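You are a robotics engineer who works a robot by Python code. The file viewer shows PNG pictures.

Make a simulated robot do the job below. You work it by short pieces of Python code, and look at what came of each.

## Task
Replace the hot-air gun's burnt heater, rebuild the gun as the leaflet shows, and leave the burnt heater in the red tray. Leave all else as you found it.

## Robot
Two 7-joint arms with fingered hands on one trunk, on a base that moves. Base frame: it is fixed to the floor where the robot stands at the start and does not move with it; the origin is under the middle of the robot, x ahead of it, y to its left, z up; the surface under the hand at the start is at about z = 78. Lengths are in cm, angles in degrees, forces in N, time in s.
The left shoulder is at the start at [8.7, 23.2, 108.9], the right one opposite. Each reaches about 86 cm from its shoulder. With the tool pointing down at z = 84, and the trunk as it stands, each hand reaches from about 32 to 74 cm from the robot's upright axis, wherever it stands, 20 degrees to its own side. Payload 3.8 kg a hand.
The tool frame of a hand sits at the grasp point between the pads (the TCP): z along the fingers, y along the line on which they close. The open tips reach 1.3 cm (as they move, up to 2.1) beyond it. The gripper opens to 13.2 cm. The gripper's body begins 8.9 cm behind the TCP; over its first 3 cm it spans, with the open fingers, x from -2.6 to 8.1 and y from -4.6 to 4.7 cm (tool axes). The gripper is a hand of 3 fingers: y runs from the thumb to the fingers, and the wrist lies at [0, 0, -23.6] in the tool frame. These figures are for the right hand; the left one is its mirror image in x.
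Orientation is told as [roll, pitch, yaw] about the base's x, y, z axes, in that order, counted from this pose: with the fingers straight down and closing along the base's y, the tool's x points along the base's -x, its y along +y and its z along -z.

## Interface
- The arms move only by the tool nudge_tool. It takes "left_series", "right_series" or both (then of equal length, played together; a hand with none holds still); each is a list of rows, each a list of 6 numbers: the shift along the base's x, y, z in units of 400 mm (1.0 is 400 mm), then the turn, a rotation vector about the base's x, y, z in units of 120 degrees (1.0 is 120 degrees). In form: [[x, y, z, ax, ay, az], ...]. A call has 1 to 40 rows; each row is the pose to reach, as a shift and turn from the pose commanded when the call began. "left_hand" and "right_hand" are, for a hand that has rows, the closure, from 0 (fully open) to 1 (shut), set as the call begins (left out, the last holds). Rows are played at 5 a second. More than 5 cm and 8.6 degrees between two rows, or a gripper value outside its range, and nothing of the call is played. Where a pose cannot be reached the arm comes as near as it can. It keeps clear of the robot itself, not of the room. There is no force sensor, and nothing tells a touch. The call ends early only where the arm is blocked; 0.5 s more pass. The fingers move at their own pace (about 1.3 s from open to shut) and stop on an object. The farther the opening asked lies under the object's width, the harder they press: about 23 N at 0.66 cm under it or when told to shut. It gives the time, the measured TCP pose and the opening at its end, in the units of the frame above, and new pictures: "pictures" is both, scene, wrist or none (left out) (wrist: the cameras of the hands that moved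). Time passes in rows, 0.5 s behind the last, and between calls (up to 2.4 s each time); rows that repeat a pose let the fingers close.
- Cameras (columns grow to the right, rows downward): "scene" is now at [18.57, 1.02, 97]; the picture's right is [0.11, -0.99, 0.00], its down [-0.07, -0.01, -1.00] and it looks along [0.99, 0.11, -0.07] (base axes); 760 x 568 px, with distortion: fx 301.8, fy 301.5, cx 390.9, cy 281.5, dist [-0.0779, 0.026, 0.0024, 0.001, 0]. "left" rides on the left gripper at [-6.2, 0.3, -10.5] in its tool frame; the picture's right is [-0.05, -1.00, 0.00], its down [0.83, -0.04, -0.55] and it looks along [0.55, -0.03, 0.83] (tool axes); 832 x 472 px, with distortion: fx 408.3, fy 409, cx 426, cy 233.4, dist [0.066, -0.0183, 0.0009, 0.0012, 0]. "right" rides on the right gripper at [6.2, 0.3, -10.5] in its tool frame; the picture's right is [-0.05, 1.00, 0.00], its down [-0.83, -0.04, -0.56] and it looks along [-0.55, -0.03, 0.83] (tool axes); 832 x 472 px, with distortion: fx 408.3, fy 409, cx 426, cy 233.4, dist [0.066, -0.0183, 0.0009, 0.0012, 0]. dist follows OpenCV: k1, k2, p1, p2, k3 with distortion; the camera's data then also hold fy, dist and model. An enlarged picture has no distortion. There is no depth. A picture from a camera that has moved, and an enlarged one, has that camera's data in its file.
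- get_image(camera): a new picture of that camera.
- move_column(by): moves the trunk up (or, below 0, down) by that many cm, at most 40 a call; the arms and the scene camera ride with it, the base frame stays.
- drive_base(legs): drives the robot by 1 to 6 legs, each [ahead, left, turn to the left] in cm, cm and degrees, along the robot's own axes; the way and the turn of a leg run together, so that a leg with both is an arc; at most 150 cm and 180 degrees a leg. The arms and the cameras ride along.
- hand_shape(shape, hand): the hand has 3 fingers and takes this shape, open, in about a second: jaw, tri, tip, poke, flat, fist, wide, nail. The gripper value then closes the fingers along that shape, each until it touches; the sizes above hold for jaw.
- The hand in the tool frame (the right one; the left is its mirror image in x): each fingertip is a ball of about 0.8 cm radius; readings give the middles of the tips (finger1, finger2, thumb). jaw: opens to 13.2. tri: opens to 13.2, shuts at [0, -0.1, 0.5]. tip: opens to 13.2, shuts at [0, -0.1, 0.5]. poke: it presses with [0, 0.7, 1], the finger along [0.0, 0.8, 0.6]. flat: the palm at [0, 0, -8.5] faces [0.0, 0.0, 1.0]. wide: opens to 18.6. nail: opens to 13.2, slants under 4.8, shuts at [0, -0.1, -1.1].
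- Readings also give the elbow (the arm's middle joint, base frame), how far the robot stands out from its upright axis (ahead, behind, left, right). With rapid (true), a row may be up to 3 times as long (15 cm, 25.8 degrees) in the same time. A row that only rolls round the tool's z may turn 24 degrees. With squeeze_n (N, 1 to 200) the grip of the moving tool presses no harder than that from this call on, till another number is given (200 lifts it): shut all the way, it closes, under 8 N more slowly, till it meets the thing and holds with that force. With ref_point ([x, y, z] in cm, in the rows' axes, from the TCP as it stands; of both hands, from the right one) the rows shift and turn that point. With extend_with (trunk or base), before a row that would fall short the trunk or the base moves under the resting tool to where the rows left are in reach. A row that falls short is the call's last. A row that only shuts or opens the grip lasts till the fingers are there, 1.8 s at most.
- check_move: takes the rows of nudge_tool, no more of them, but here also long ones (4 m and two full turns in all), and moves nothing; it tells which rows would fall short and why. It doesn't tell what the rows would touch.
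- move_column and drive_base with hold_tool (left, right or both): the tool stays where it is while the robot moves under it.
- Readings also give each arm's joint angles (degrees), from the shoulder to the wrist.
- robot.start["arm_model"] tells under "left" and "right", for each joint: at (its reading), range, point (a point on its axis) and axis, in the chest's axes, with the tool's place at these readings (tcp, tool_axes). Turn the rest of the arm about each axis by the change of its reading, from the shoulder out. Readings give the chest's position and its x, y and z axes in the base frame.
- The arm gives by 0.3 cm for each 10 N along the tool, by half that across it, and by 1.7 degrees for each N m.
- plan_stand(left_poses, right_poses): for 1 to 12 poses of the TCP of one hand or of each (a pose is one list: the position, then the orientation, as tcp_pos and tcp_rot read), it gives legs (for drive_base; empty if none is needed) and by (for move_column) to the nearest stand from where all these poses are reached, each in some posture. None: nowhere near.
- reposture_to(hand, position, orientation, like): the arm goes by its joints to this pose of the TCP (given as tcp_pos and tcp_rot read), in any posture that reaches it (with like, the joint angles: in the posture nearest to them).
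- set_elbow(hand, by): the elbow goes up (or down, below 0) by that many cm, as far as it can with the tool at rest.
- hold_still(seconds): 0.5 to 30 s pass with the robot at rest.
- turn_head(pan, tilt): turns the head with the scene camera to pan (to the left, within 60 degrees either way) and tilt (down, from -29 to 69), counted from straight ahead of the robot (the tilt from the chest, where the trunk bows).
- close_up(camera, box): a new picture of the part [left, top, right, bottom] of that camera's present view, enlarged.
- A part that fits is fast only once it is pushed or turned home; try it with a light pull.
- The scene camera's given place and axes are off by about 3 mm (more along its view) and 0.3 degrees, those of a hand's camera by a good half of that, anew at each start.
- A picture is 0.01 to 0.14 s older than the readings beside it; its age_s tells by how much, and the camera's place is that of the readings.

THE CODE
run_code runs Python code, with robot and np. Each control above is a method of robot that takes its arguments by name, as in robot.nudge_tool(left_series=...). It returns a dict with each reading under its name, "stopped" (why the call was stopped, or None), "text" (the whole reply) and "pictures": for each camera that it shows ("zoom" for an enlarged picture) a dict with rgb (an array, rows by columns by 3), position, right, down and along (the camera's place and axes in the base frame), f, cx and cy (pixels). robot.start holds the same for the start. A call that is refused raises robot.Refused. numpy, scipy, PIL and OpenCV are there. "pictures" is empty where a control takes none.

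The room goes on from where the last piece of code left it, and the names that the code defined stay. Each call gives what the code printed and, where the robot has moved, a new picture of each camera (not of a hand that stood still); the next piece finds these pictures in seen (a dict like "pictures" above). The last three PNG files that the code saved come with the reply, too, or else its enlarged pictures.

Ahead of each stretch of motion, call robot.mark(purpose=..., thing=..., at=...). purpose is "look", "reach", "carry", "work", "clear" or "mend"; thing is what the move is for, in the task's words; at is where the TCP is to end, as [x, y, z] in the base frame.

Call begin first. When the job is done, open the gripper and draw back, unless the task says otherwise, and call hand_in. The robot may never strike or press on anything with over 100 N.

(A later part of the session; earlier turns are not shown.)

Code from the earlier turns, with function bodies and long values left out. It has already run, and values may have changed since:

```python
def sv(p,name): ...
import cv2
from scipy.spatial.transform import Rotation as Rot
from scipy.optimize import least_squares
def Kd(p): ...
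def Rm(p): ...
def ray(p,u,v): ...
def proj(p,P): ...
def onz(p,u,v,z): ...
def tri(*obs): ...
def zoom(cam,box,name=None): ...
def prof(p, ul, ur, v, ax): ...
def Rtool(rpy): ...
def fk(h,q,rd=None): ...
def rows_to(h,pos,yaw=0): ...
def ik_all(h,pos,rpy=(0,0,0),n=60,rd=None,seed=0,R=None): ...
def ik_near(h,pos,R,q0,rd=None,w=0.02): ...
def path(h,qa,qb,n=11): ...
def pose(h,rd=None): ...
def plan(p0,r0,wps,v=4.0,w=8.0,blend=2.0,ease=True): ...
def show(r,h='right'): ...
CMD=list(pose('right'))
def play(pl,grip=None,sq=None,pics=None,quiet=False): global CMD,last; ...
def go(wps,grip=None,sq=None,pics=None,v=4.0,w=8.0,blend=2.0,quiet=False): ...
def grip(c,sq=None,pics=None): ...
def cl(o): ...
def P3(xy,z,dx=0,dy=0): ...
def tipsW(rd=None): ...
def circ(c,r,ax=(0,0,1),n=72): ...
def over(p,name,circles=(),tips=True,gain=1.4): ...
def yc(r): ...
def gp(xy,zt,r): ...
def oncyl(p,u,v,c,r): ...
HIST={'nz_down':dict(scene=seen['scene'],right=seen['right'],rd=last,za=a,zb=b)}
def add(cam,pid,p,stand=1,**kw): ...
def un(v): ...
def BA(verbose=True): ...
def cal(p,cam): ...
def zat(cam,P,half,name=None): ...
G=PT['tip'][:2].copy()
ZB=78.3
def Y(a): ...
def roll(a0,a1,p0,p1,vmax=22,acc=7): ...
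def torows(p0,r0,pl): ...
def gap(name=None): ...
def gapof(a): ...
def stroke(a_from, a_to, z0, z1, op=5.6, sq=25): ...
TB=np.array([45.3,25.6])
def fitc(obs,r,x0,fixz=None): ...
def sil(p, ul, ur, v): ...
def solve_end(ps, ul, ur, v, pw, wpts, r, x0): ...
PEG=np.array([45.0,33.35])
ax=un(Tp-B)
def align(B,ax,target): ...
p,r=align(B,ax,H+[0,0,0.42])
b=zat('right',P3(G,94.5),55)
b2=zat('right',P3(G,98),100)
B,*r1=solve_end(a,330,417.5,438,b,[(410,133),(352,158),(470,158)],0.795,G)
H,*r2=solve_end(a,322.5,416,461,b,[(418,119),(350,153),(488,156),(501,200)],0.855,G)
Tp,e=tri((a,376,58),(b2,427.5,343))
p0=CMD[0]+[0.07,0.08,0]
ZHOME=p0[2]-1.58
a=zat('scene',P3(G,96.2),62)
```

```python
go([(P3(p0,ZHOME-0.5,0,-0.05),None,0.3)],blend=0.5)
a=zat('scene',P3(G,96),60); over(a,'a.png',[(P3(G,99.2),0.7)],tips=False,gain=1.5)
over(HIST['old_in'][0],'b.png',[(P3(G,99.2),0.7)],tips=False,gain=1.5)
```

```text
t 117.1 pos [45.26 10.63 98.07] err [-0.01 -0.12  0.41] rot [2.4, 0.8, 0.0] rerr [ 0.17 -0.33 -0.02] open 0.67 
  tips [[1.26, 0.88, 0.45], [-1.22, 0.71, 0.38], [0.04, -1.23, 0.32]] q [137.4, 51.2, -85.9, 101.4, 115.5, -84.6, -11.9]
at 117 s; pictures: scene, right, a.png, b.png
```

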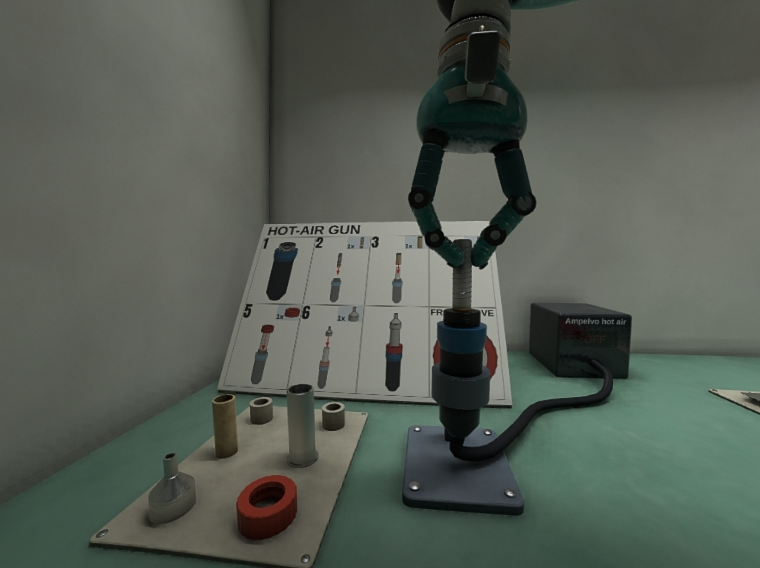

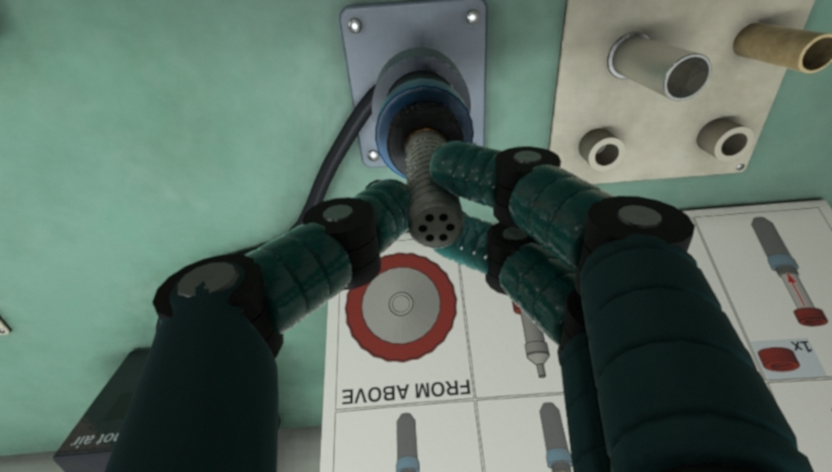

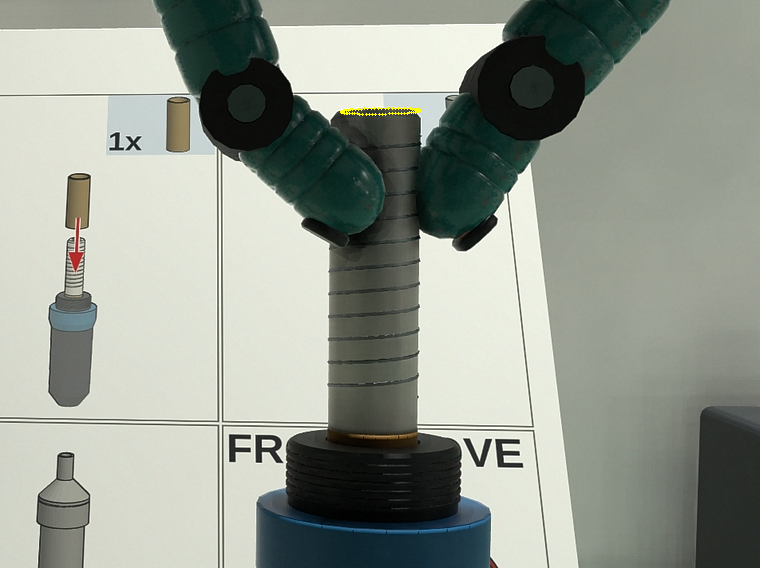

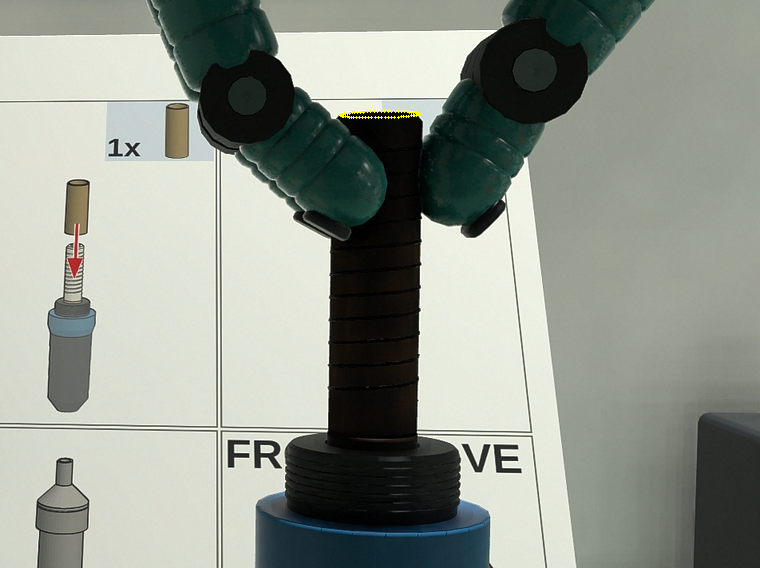

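```python
a0=a
go([(P3(CMD[0],98.27),None,0.3)],blend=0.5)
a=zat('scene',P3(G,96),60); over(a,'a.png',[(P3(G,99.2),0.7)],tips=False,gain=1.5)
def col(p,xy,z0,z1):
    zz=np.arange(z0,z1,0.01); uv=proj(p,np.c_[np.tile(xy,(len(zz),1)),zz]).astype(np.float32)
    return zz,cv2.remap(p['rgb'].astype(np.float32),uv[:,:1],uv[:,1:],cv2.INTER_LINEAR)[:,0]
def topz(p,z0=98.5,z1=100):
    zz,c=col(p,G+[-0.7,-0.1],z0,z1); g=np.gradient(c.sum(1)); t=zz[g.argmax()]
    zz,c=col(p,G+[-2.08,0.26],91.2,92.3); bl=c[:,2]-c[:,0]; return t-zz[np.argmax(bl<0.5*np.median(bl[:30]))]
print([round(topz(p),3) for p in (HIST['old_in'][0],a0,a)])
```

```text
t 118.2 pos [45.13 10.68 98.23] err [-0.14 -0.07 -0.04] rot [2.4, 1.0, 0.0] rerr [ 0.17 -0.13 -0.03] open 0.67 
  tips [[1.26, 0.88, 0.45], [-1.15, 0.73, 0.48], [0.04, -1.23, 0.32]] q [138.2, 51.2, -87.0, 101.3, 116.3, -84.1, -12.3]
[np.float64(7.05), np.float64(8.29), np.float64(8.02)]
at 118 s; pictures: scene, a.png
```

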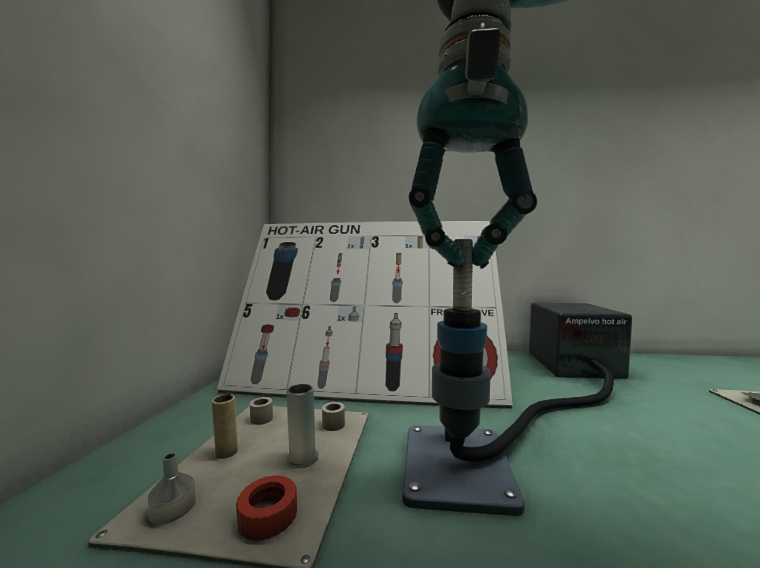

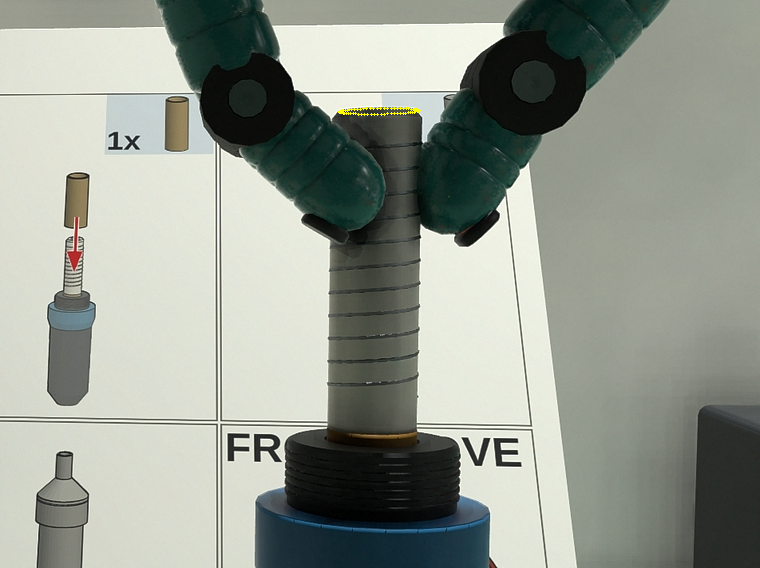

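```python
a1=a
go([(P3(CMD[0],98.43),None,0.3)],blend=0.5)
a=zat('scene',P3(G,96),60); over(a,'a.png',[(P3(G,99.2),0.7)],tips=False,gain=1.5)
def shift(p,q,box):
    l,t,r,bt=box; A=p['rgb'][t:bt,l:r].astype(np.float32); Bq=q['rgb'][t-15:bt+15,l-15:r+15].astype(np.float32)
    m=cv2.matchTemplate(Bq,A,cv2.TM_CCOEFF_NORMED); y,x=np.unravel_index(m.argmax(),m.shape)
    dy=0.5*(m[y-1,x]-m[y+1,x])/(m[y-1,x]-2*m[y,x]+m[y+1,x]) if 0<y<30 else 0
    return x-15,round(float(y-15+dy),1)
for q in (a1,a): print('heater',shift(a0,q,(335,280,415,425)),'neck',shift(a0,q,(250,470,500,545)),'palm/joint',shift(a0,q,(465,35,590,135)))
```

```text
t 119.0 pos [45.13 10.68 98.28] err [-0.14 -0.07 -0.15] rot [2.4, 1.0, -0.1] rerr [ 0.17 -0.13 -0.13] open 0.55 
  tips [[1.26, 0.88, 0.45], [-1.15, 0.73, 0.48], [-0.06, -1.19, 0.42]] q [138.3, 51.2, -86.9, 101.3, 116.4, -84.2, -12.3]
heater (np.int64(2), -0.7) neck (np.int64(-1), -0.7) palm/joint (np.int64(1), -5.0)
heater (np.int64(2), -0.9) neck (np.int64(-1), -0.8) palm/joint (np.int64(2), -8.4)
at 119 s; pictures: scene, a.png
```

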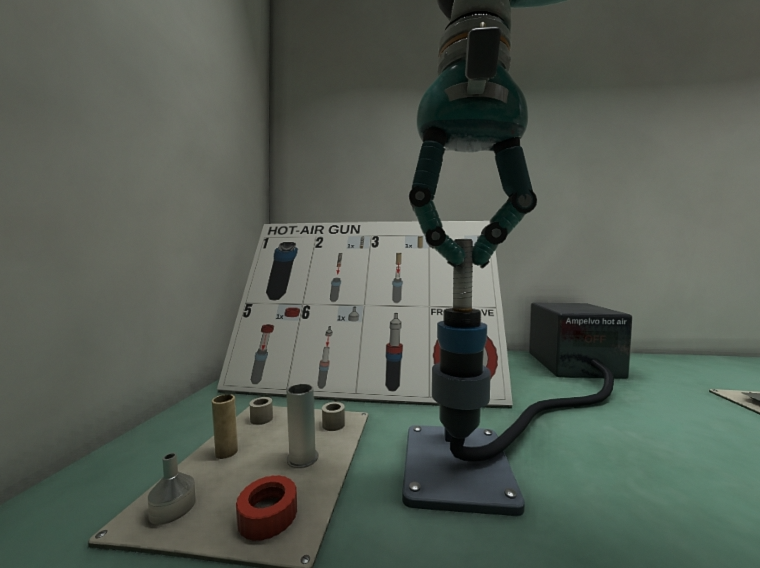

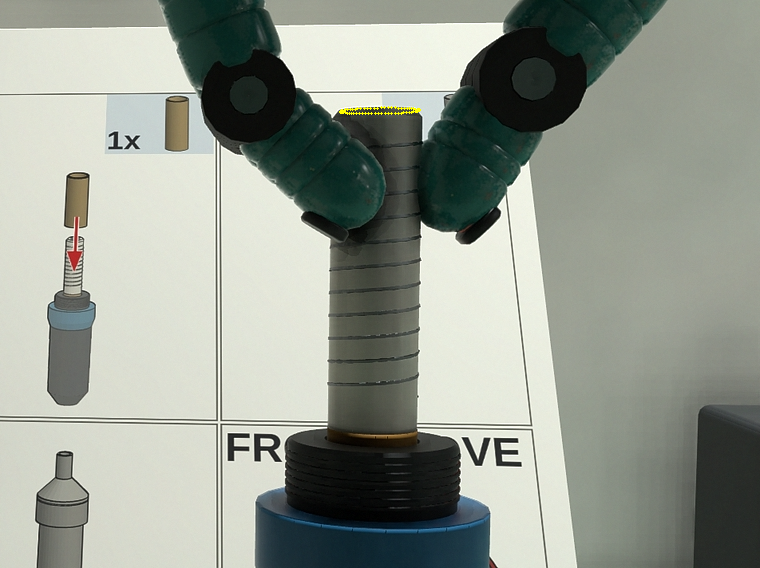

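```python
robot.mark(purpose='clear',thing='new heater',at=list(P3(CMD[0],102)))
play([(P3(CMD[0],98.25),CMD[1])]*3,grip=cl(3.4),quiet=True)
tg=np.array([45.03,33.27,83.3])
robot.mark(purpose='reach',thing='mica sleeve',at=list(tg))
go([(P3(CMD[0],102.3),None,2),([45.1,19,101.5],Y(0)),(P3(tg,89),),(tg,None,1.8)])
sl=[(P3(PEG,ZB+5.65),1.025),(P3(PEG,ZB),1.025)]
a=zat('scene',P3(PEG,82),55); over(a,'a.png',sl,gain=1.8)
b=zat('right',P3(PEG,82),100); over(b,'b.png',sl,gain=1.5)
c=zat('scene',P3(G,96),60); over(c,'c.png',[(P3(G,99.2),0.7)],tips=False,gain=1.5)
```

```text
t 123.5 pos [44.92 33.19 83.19] err [-0.11 -0.08 -0.11] rot [0.2, 0.0, 0.0] rerr [0.2 0.  0. ] open 3.47 
  tips [[1.2, 2.64, 0.51], [-1.19, 2.51, 0.54], [-0.06, -2.56, 0.35]] q [131.1, 5.0, -93.8, 60.5, 109.5, -75.9, -10.4]
at 124 s; pictures: scene, right, a.png, b.png, c.png
```

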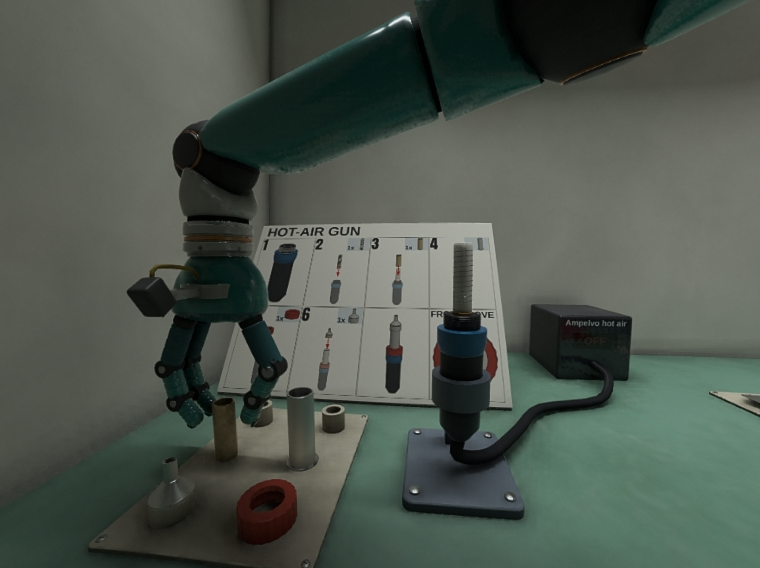

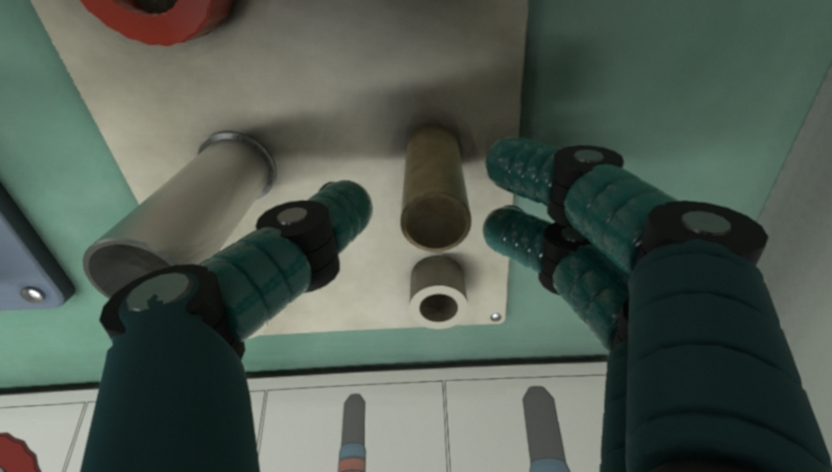

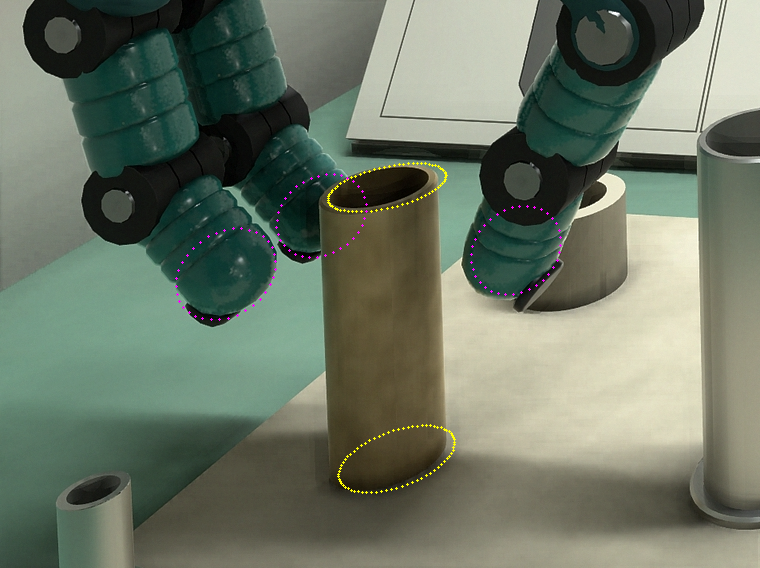

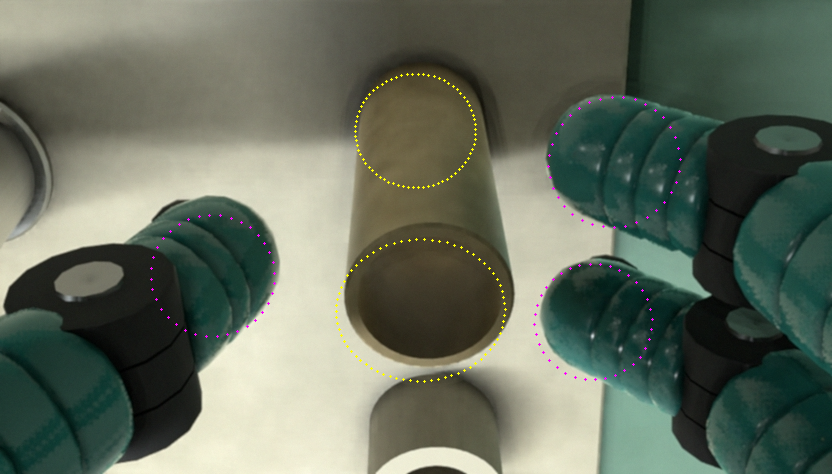

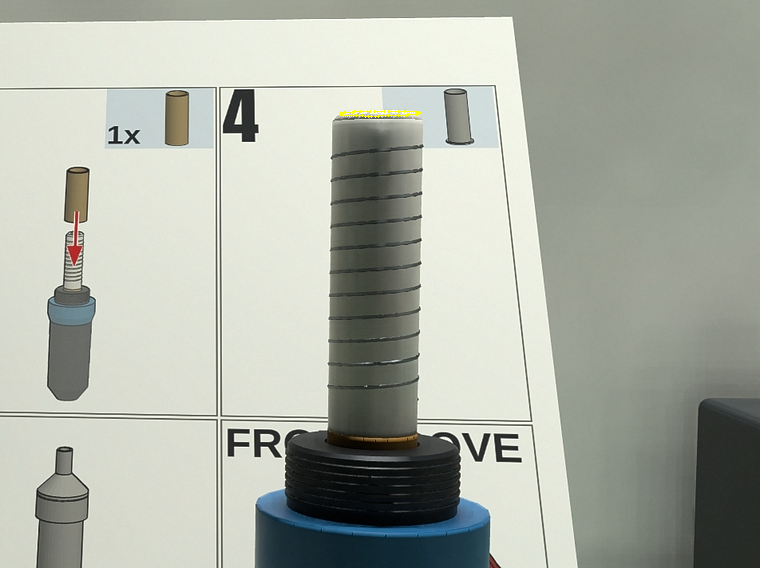

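```python
grip(1.0,sq=6)
tg=np.array([45.19,10.72,104.75])
robot.mark(purpose='carry',thing='mica sleeve',at=list(tg))
go([(CMD[0]+[0,0,3],None,1.2),([45.05,32,95],),([45.15,16,106.2],),(P3(tg,106.1),None,2.5),(tg,None,1)])
a=zat('scene',P3(G,102),58); over(a,'a.png',[],tips=False,gain=1.6)
b=zat('right',P3(G,100),100); over(b,'b.png',[],tips=False,gain=1.5)
b2=zat('right',P3(G,104),90); over(b2,'c.png',[],tips=False,gain=1.5)
```

```text
t 125.2 pos [44.95 33.17 83.23] err [-0.08 -0.1  -0.07] rot [0.3, 0.0, -0.1] rerr [ 0.3 -0.  -0.1] open 1.31 
  tips [[1.18, 1.39, 0.48], [-1.18, 1.44, 0.5], [0.0, -1.49, 0.37]] q [131.1, 5.1, -93.8, 60.5, 109.5, -75.9, -10.4]
t 128.8 pos [ 45.14  10.6  104.78] err [-0.05 -0.12  0.03] rot [-0.1, -0.2, 0.0] rerr [-0.1 -0.2 -0. ] open 1.34 
  tips [[1.18, 1.28, 0.49], [-1.17, 1.28, 0.38], [0.0, -1.49, 0.37]] q [143.5, 49.8, -83.3, 94.9, 119.9, -93.6, -13.6]
at 129 s; pictures: scene, right, a.png, b.png, c.png
```

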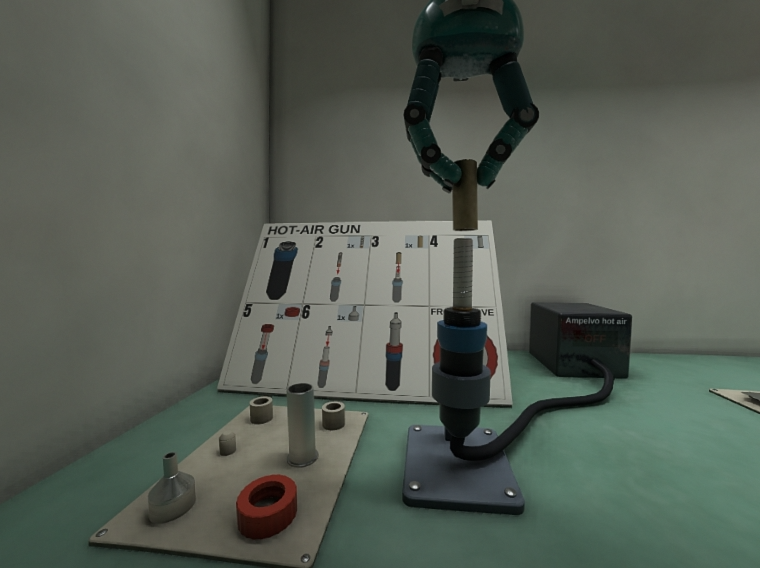

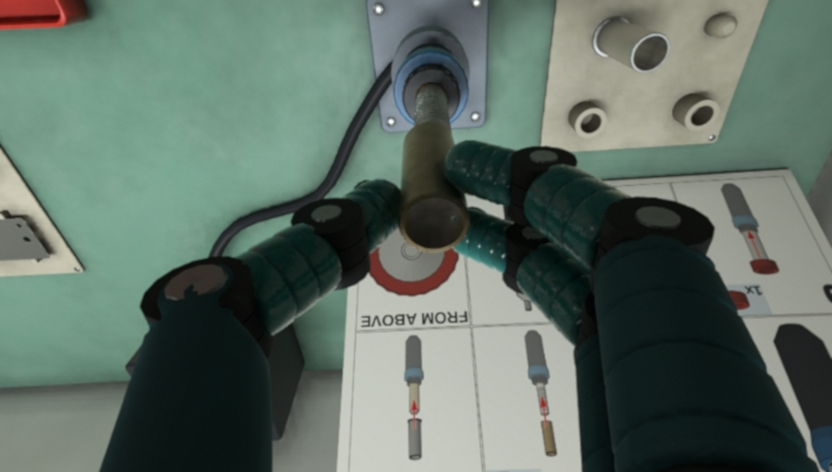

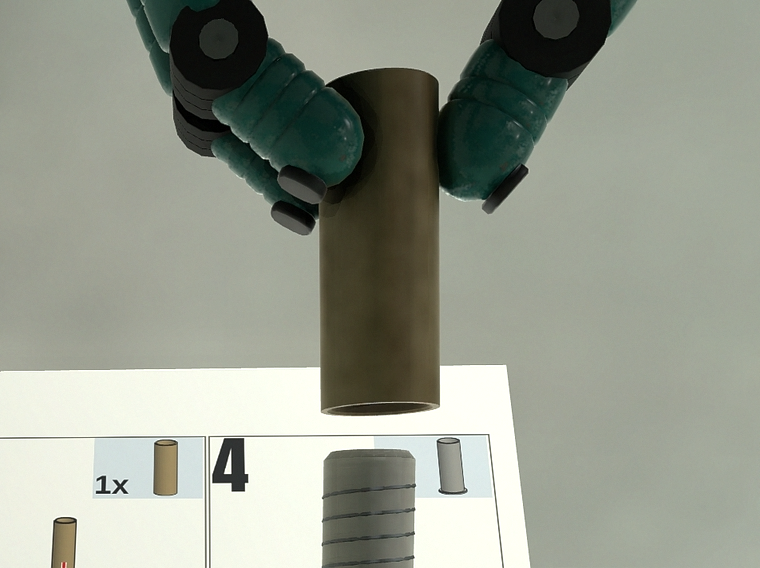

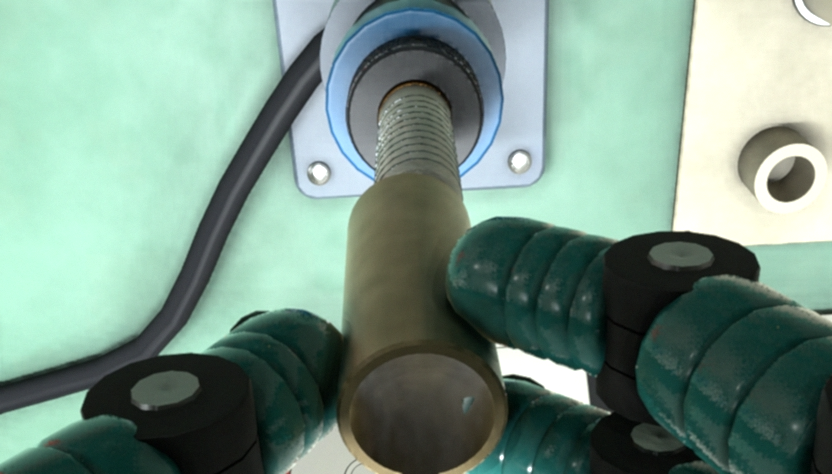

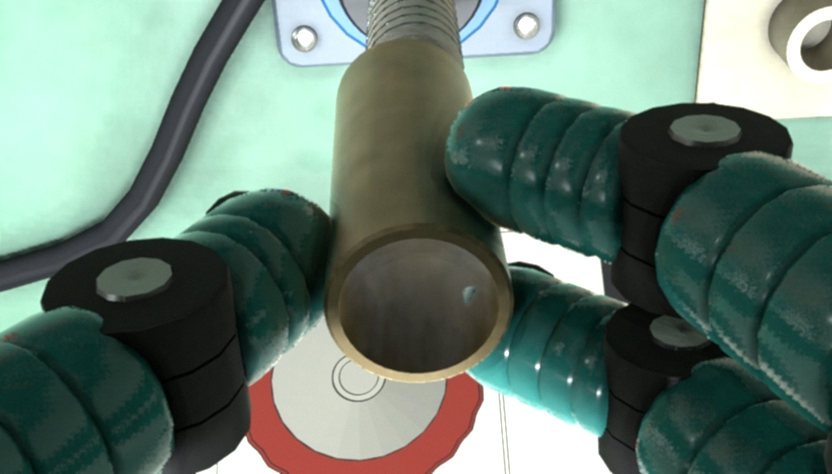

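```python
def neckpos(pw,pts,r=0.855,z=93.17):
    def f(x):
        c=np.array([x[0],x[1],z]); uv=proj(pw,circ(c,r,n=720)); sc=np.linalg.norm(c-pw['position'])/pw['f']; out=[]
        for q in pts:
            i=min(np.linalg.norm(uv-q,axis=1).argmin(),719); t=un(uv[i+1]-uv[i]); out.append(((q[0]-uv[i,0])*t[1]-(q[1]-uv[i,1])*t[0])*sc)
        return out
    s=least_squares(f,G.copy()); return s.x,np.round(s.fun,2)
B,*r1=solve_end(a,321,439.5,408.5,b,[(410,172),(365,193),(453,190)],1.025,G); print('bottom',B,r1)
Tp,*r1=solve_end(a,319,438.5,87,b2,[(420,225),(326,305),(513,302),(420,382)],1.025,G); print('top',Tp,r1,np.degrees(un(Tp-B)[:2]))
print('heater top',prof(a,323,415,460,G))
print('hole',neckpos(b,[(415,79),(384,95),(446,96)]),'neck',neckpos(b,[(415,48),(350,112),(481,112)],1.51),'blue',neckpos(b,[(415,8),(327,95),(502,95)],2.09,91.8))
n1=zat('scene',P3(G,93),45); over(n1,'a.png',[(P3(G,93.17),1.51),(P3(G,91.8),2.09)],tips=False,gain=1.8)
n2=zat('right',P3(G,94.5),45); over(n2,'b.png',[(P3(G,93.17),1.51),(P3(G,93.17),.855),(P3(G,91.8),2.09),(B,1.025)],tips=False,gain=1.5)
```

```text
bottom [45.08 10.68 99.97] ['wrist side off 0.01', array([-0.02,  0.01,  0.01])]
top [ 45.14  10.8  105.58] ['wrist side off 0.01', array([0.02, 0.01, 0.01, 0.02])] [0.65 1.16]
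heater top dia 1.60 off 0.04 z 99.06
hole (array([45.09, 10.82]), array([-0.,  0.,  0.])) neck (array([45.1 , 10.84]), array([-0.01,  0.03,  0.03])) blue (array([45.11, 10.83]), array([-0.  ,  0.02,  0.02]))
at 129 s; pictures: a.png, b.png
```

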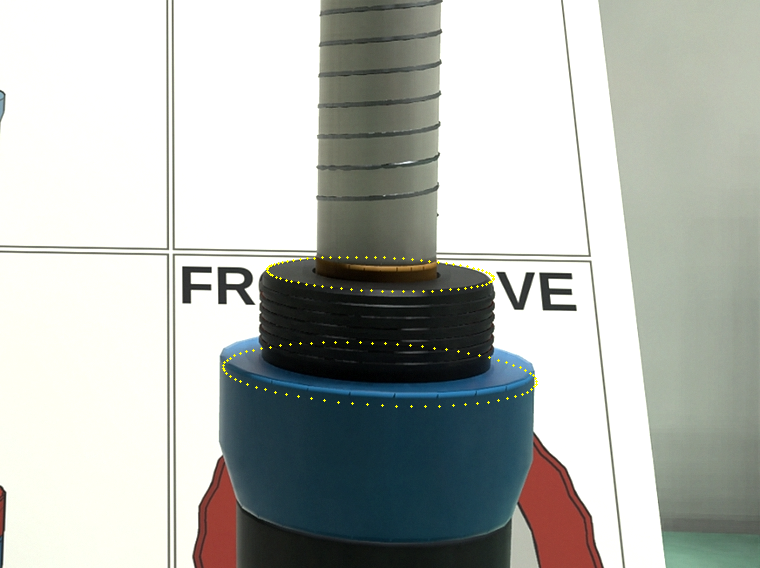

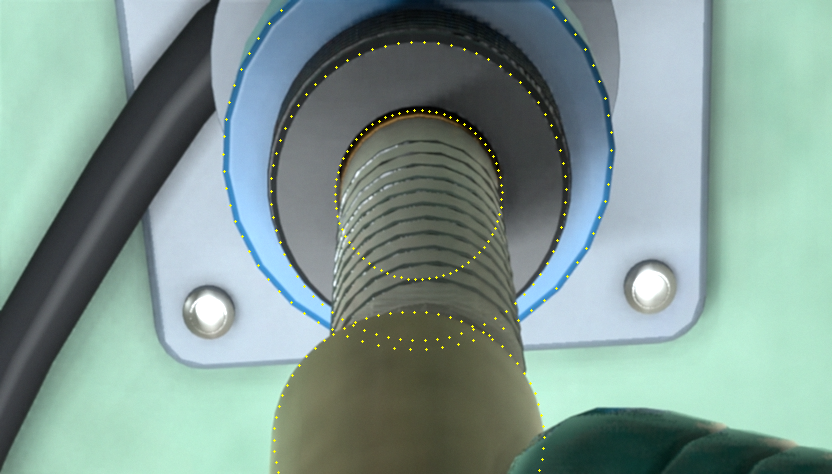

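```python
p,r=align(B,un(Tp-B),[45.11,10.85,99.6]); print(p,r.as_rotvec(degrees=True))
robot.mark(purpose='work',thing='mica sleeve',at=list(p-[0,0,6.45]))
go([(p,r,0.25),(p-[0,0,1.1],None,0.35)],w=1,blend=0.5)
a=zat('scene',P3(G,100.5),62); over(a,'a.png',[],tips=False,gain=1.6)
```

```text
[ 45.17  10.79 104.38] [ 1.16 -0.65  0.  ]
t 130.2 pos [ 45.1   10.76 103.4 ] err [-0.07 -0.03  0.12] rot [1.0, -0.4, -0.2] rerr [-0.16  0.26 -0.19] open 1.34 
  tips [[1.18, 1.28, 0.49], [-1.17, 1.28, 0.38], [0.0, -1.49, 0.37]] q [143.1, 50.7, -84.6, 97.4, 119.2, -90.3, -13.0]
at 130 s; pictures: scene, right, a.png
```

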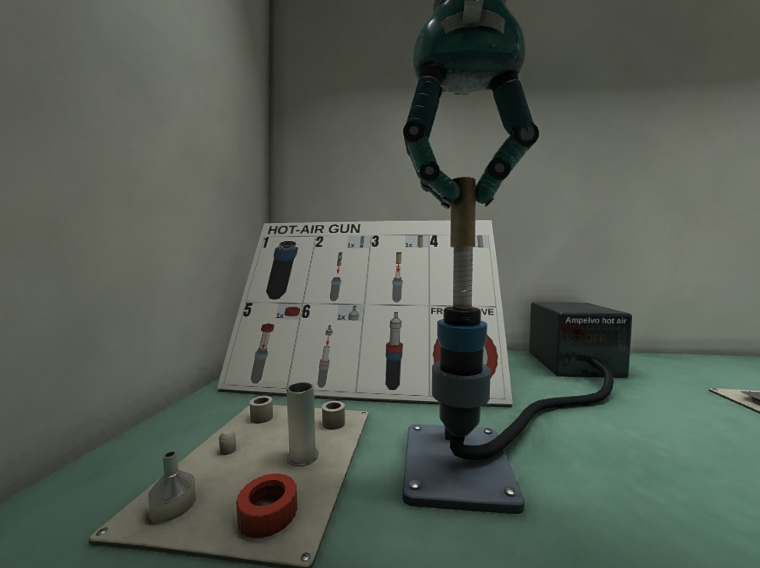

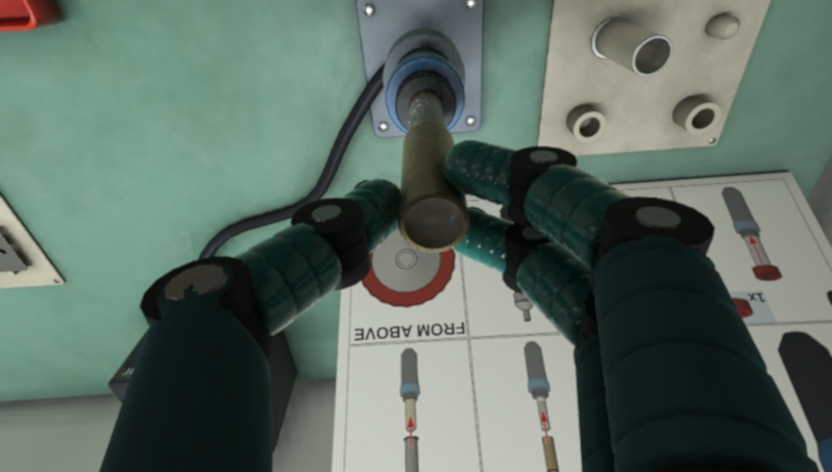

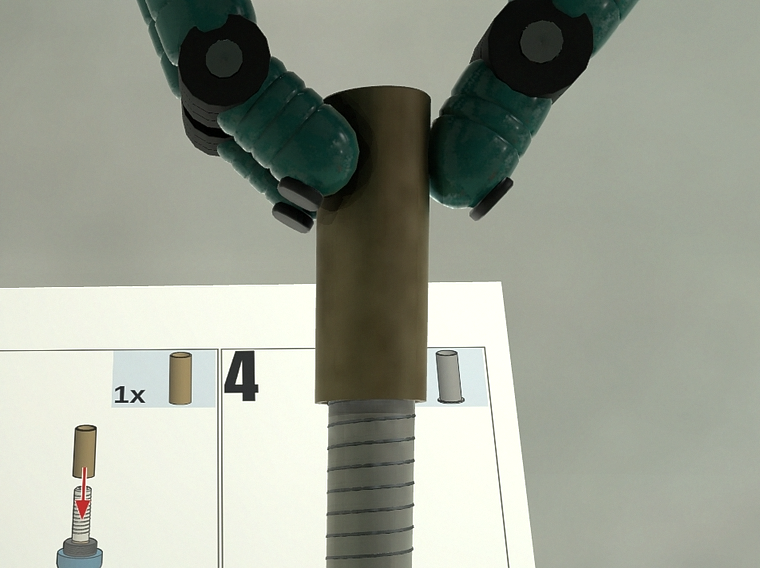

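```python
go([(CMD[0]-[0,0,5.33],None,1.1)],blend=1.2)
a=zat('scene',P3(G,96),60); over(a,'c.png',[(P3(G,98.8),1.025)],tips=False,gain=1.6)
robot.mark(purpose='clear',thing='mica sleeve',at=list(P3(CMD[0],102)))
play([(CMD[0].copy(),CMD[1])]*3,grip=cl(3.9),quiet=True)
tg=np.array([45.3,25.55,84.68])
robot.mark(purpose='reach',thing='steel tube',at=list(tg))
go([(P3(CMD[0],102.3),None,2),([45.2,18,101.5],Y(0)),(P3(tg,89.5),),(tg,None,1.8)])
tb=[(P3(TB,ZB+7.05),1.24),(P3(TB,ZB),1.5)]
a=zat('scene',P3(TB,82),60); over(a,'a.png',tb,gain=1.8)
b=zat('right',P3(TB,82),100); over(b,'b.png',tb,gain=1.5)
```

```text
t 131.9 pos [45.07 10.74 98.03] err [-0.1  -0.05  0.08] rot [1.0, -0.4, -0.2] rerr [-0.16  0.26 -0.19] open 1.33 
  tips [[1.17, 1.46, 0.5], [-1.17, 1.28, 0.38], [0.0, -1.49, 0.37]] q [138.1, 50.6, -86.0, 102.2, 114.4, -85.3, -10.4]
t 136.6 pos [45.22 25.54 84.54] err [-0.08 -0.01 -0.14] rot [0.1, 0.0, 0.0] rerr [0.1 0.  0. ] open 3.88 
  tips [[1.24, 2.64, 0.51], [-1.15, 2.67, 0.52], [-0.03, -2.85, 0.39]] q [130.3, 20.5, -93.2, 80.7, 106.4, -74.7, -5.6]
at 137 s; pictures: scene, right, c.png, a.png, b.png
```

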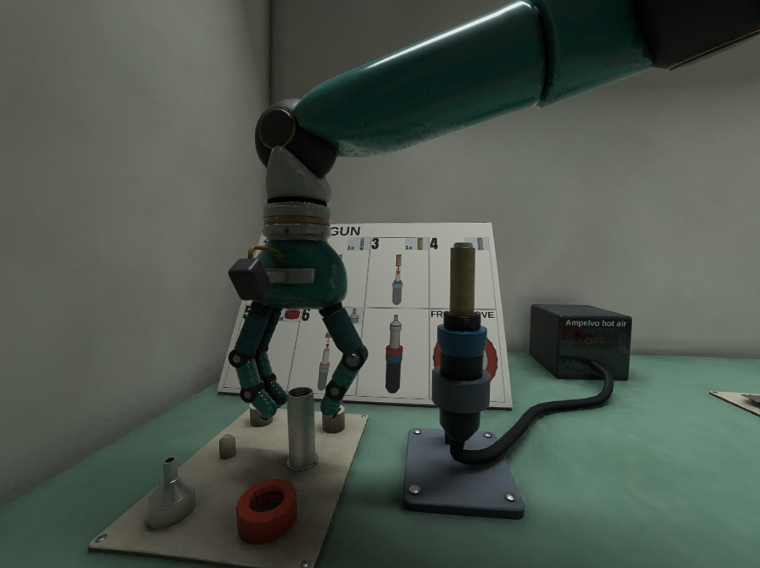

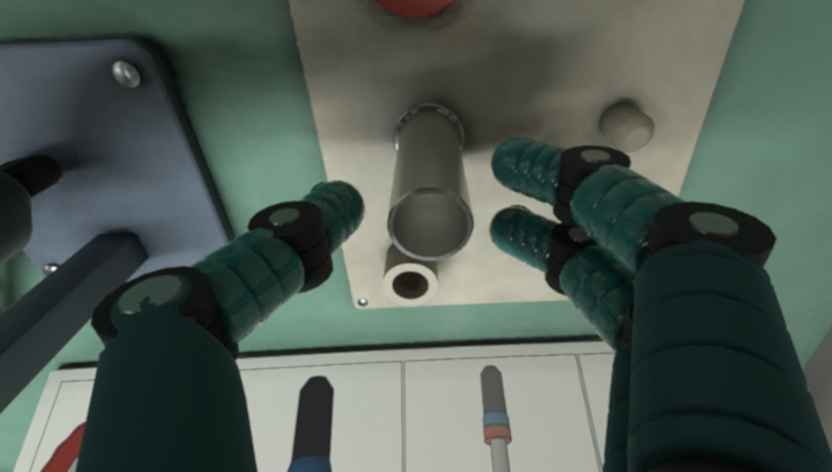

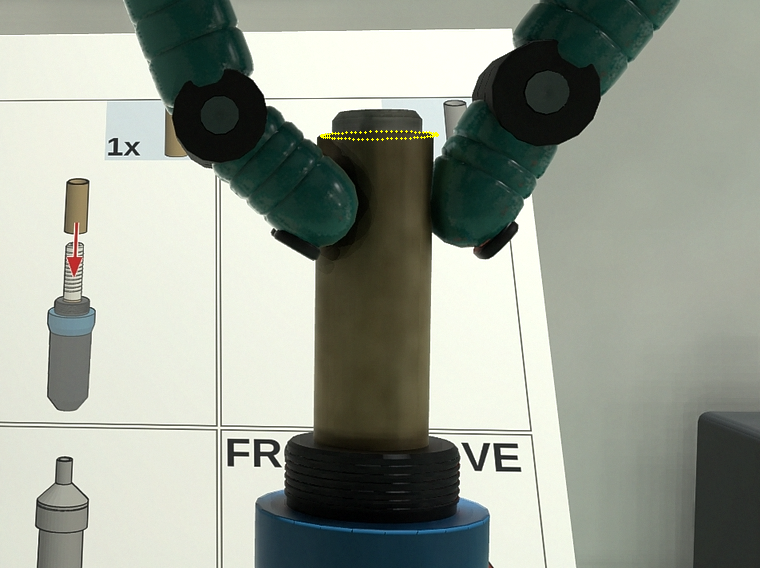

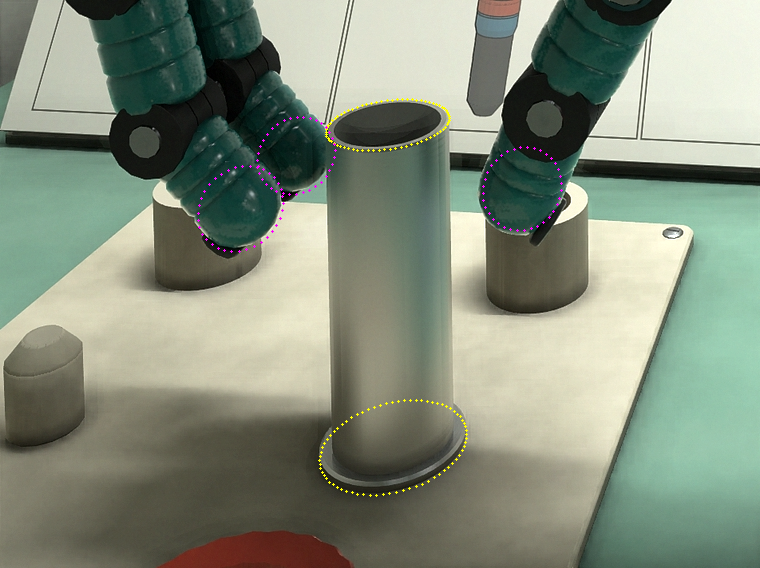

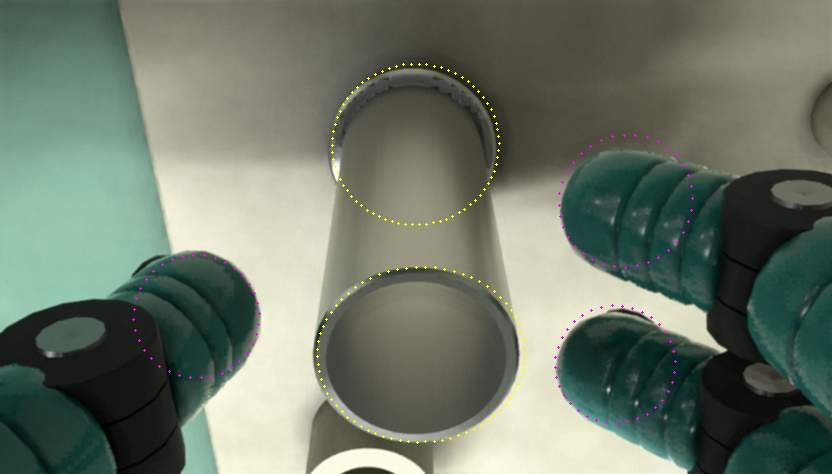

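```python
grip(1.0,sq=8)
tg=np.array([45.15,10.84,106.1])
robot.mark(purpose='carry',thing='steel tube',at=list(tg))
go([(CMD[0]+[0,0,2],None,1.5),([45.25,23,100],),([45.2,15.5,107.3],),(P3(tg,107.3),None,2.5),(tg,None,1)])
a=zat('scene',P3(G,102.8),66); over(a,'a.png',[],tips=False,gain=1.6)
b=zat('right',P3(G,102),105); over(b,'b.png',[],tips=False,gain=1.4)
n2=zat('right',P3(G,96.5),50); over(n2,'c.png',[],tips=False,gain=1.4)
```

```text
t 138.1 pos [45.21 25.5  84.69] err [-0.09 -0.05  0.01] rot [0.1, 0.0, 0.0] rerr [0.1 0.  0. ] open 1.74 
  tips [[1.19, 1.59, 0.53], [-1.17, 1.65, 0.48], [-0.05, -1.67, 0.42]] q [130.4, 20.5, -93.1, 80.7, 106.4, -74.7, -5.6]
t 141.0 pos [ 45.19  10.76 106.11] err [ 0.04 -0.08  0.01] rot [0.1, 0.0, 0.0] rerr [0.1 0.  0. ] open 1.83 
  tips [[1.19, 1.59, 0.53], [-1.17, 1.65, 0.48], [-0.05, -1.67, 0.42]] q [144.4, 49.5, -82.9, 93.3, 120.8, -94.8, -14.2]
at 141 s; pictures: scene, right, a.png, b.png, c.png
```

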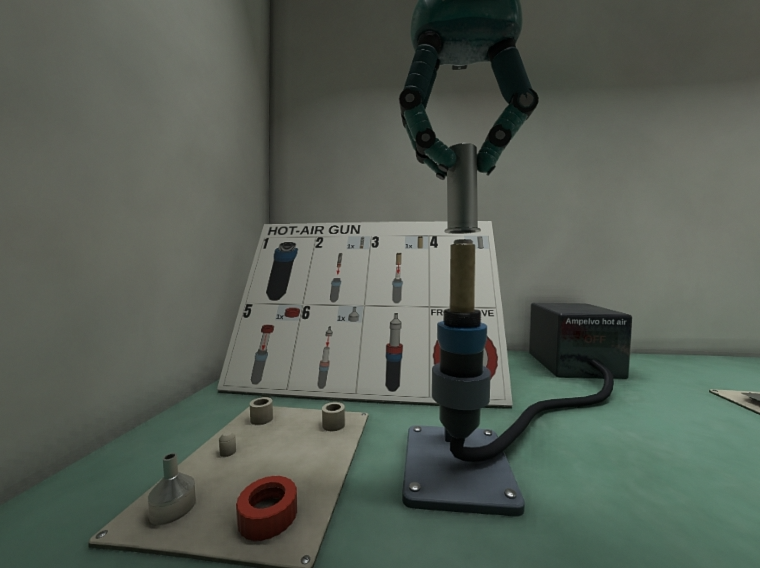

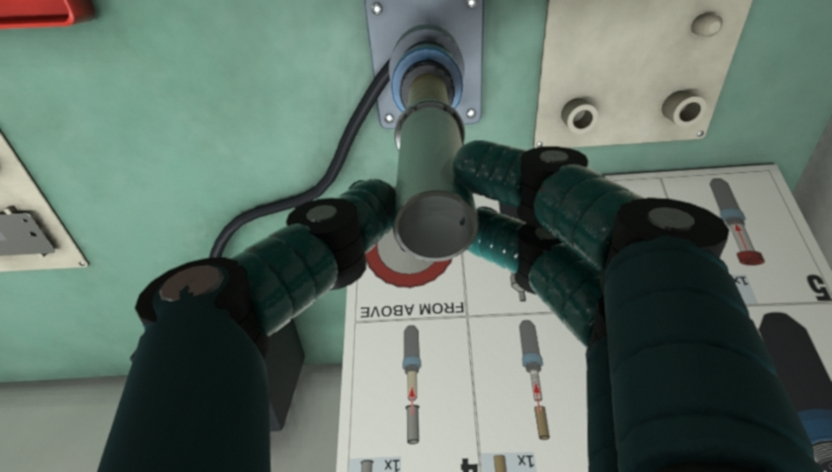

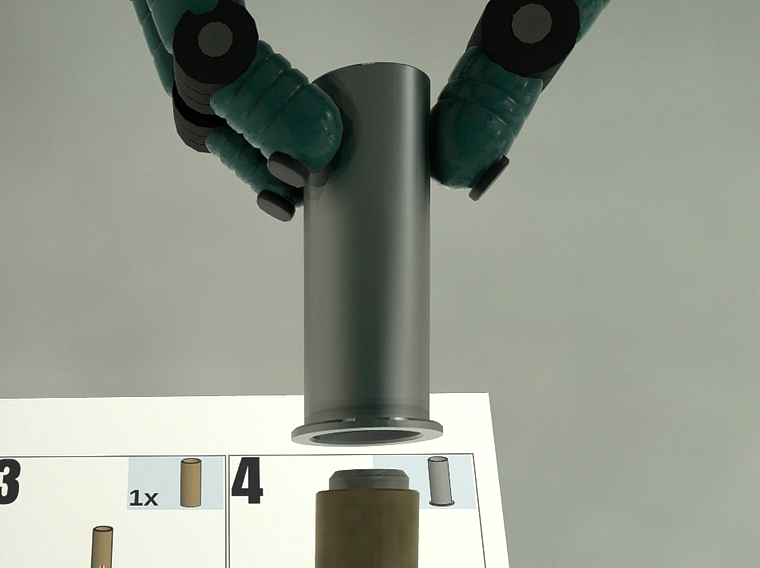

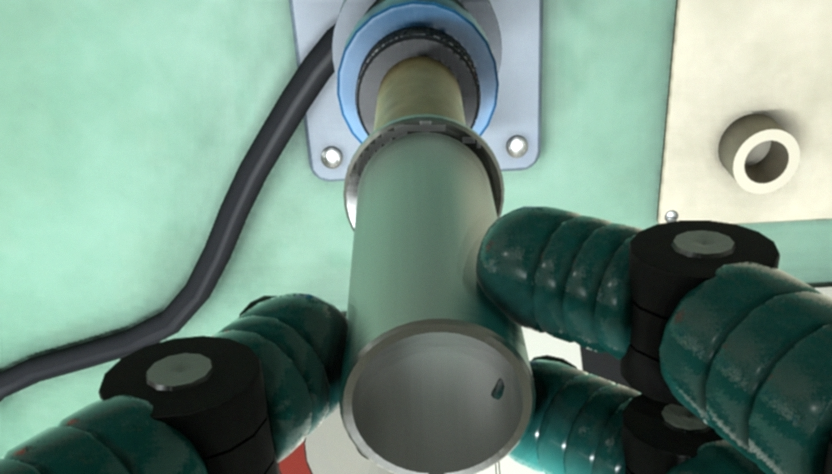

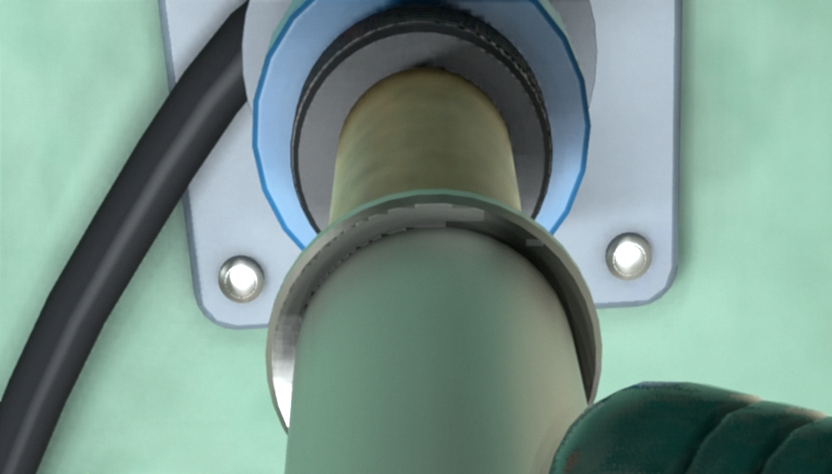

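```python
B,*r1=solve_end(a,291,443.5,436,n2,[(432,188),(330,225),(535,220)],1.5,G); print('bottom',B,r1)
Tp,*r1=solve_end(a,303.5,431,86,b,[(438,320),(341,403),(533,398)],1.24,G); print('top',Tp,r1,np.degrees(un(Tp-B)[:2]))
print('sleeve top',prof(a,316,419.5,493,G),'heater',prof(a,329,409.5,480,G))
print('sleeve base',neckpos(n2,[(426,68),(362,97),(488,97)],1.025),'neck',neckpos(n2,[(422,32),(298,155),(546,155)],1.51))
```

```text
bottom [45.17 10.9  99.94] ['wrist side off 0.05', array([-0.,  0.,  0.])]
top [ 45.36  10.99 106.98] ['wrist side off 0.04', array([-0.01,  0.04,  0.04])] [1.54 0.71]
sleeve top dia 2.06 off 0.05 z 98.77 heater dia 1.60 off 0.02 z 99.04
sleeve base (array([45.2 , 10.89]), array([-0.01,  0.  ,  0.01])) neck (array([45.29, 10.86]), array([-0.01,  0.04,  0.04]))
at 141 s; pictures: none, as the robot has not moved
```

```python
p,r=align(B,un(Tp-B),[45.24,10.85,99.4]); print(p,r.as_rotvec(degrees=True))
robot.mark(purpose='work',thing='steel tube',at=list(p-[0,0,6.2]))
go([(p,r,0.25),(p-[0,0,1.1],None,0.3)],w=1,blend=0.5)
a=zat('scene',P3(G,101),70); over(a,'a.png',[(P3(G,98.8),1.025)],tips=False,gain=1.6)
```

```text
[ 45.06  10.71 105.56] [ 0.72 -1.54  0.  ]
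t 142.9 pos [ 45.03  10.62 104.75] err [-0.03 -0.09  0.29] rot [0.9, -1.5, -0.2] rerr [ 0.18  0.04 -0.19] open 1.77 
  tips [[1.18, 1.46, 0.43], [-1.17, 1.65, 0.48], [-0.05, -1.67, 0.42]] q [143.2, 50.8, -82.8, 96.9, 118.7, -92.1, -12.5]
at 143 s; pictures: scene, right, a.png
```

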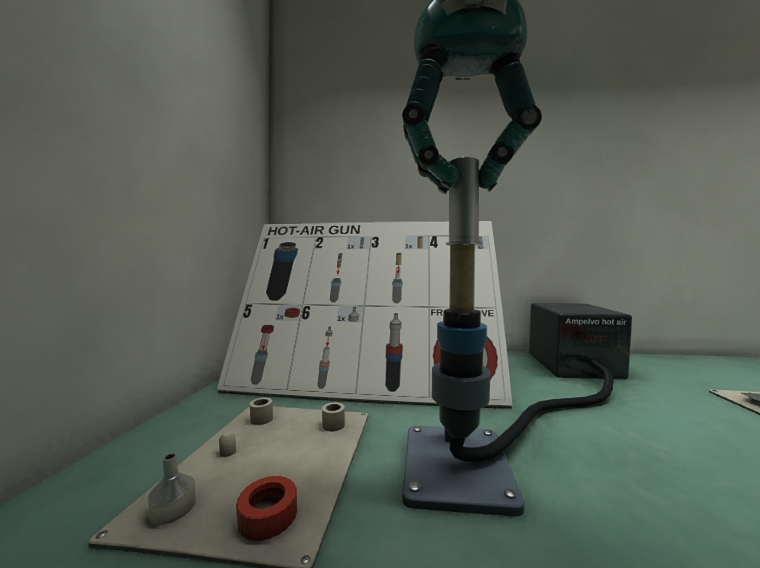

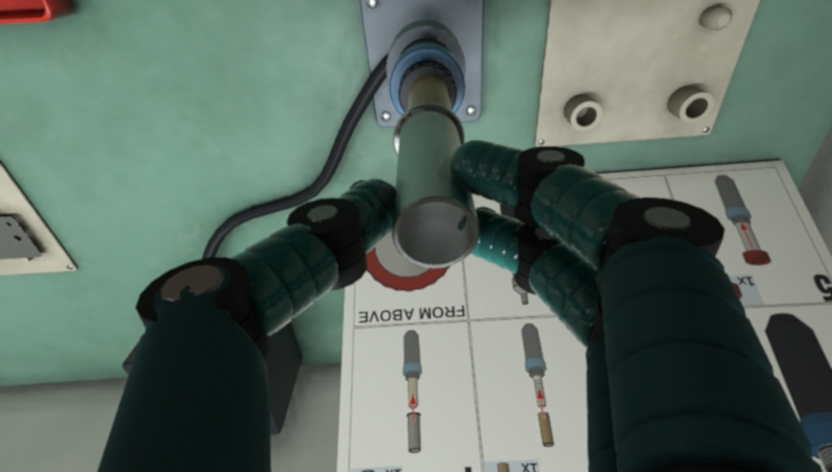

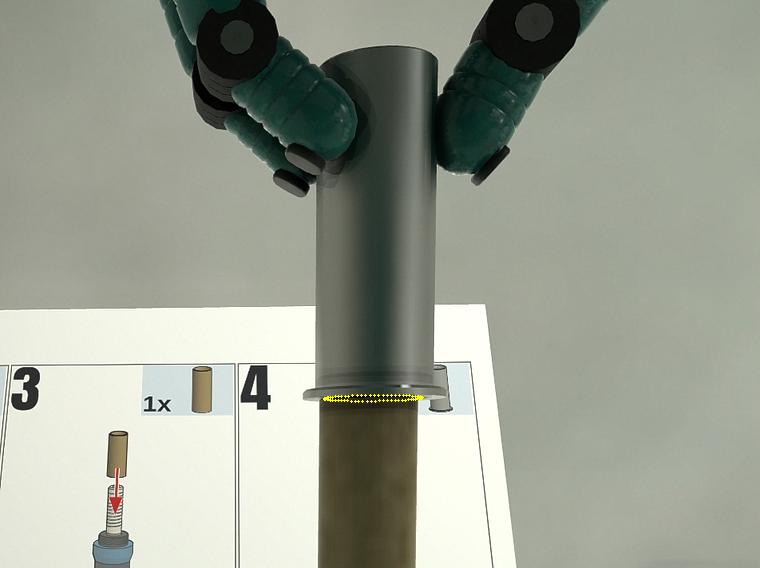

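```python
b=zat('right',P3(G,101),110); over(b,'b.png',[],tips=False,gain=1.4)
n2=zat('right',P3(G,96.5),50); over(n2,'c.png',[],tips=False,gain=1.4)
a2=zat('scene',P3(G,98.8),45); over(a2,'a.png',[],tips=False,gain=1.8)
```

```text
at 143 s; pictures: b.png, c.png, a.png
```

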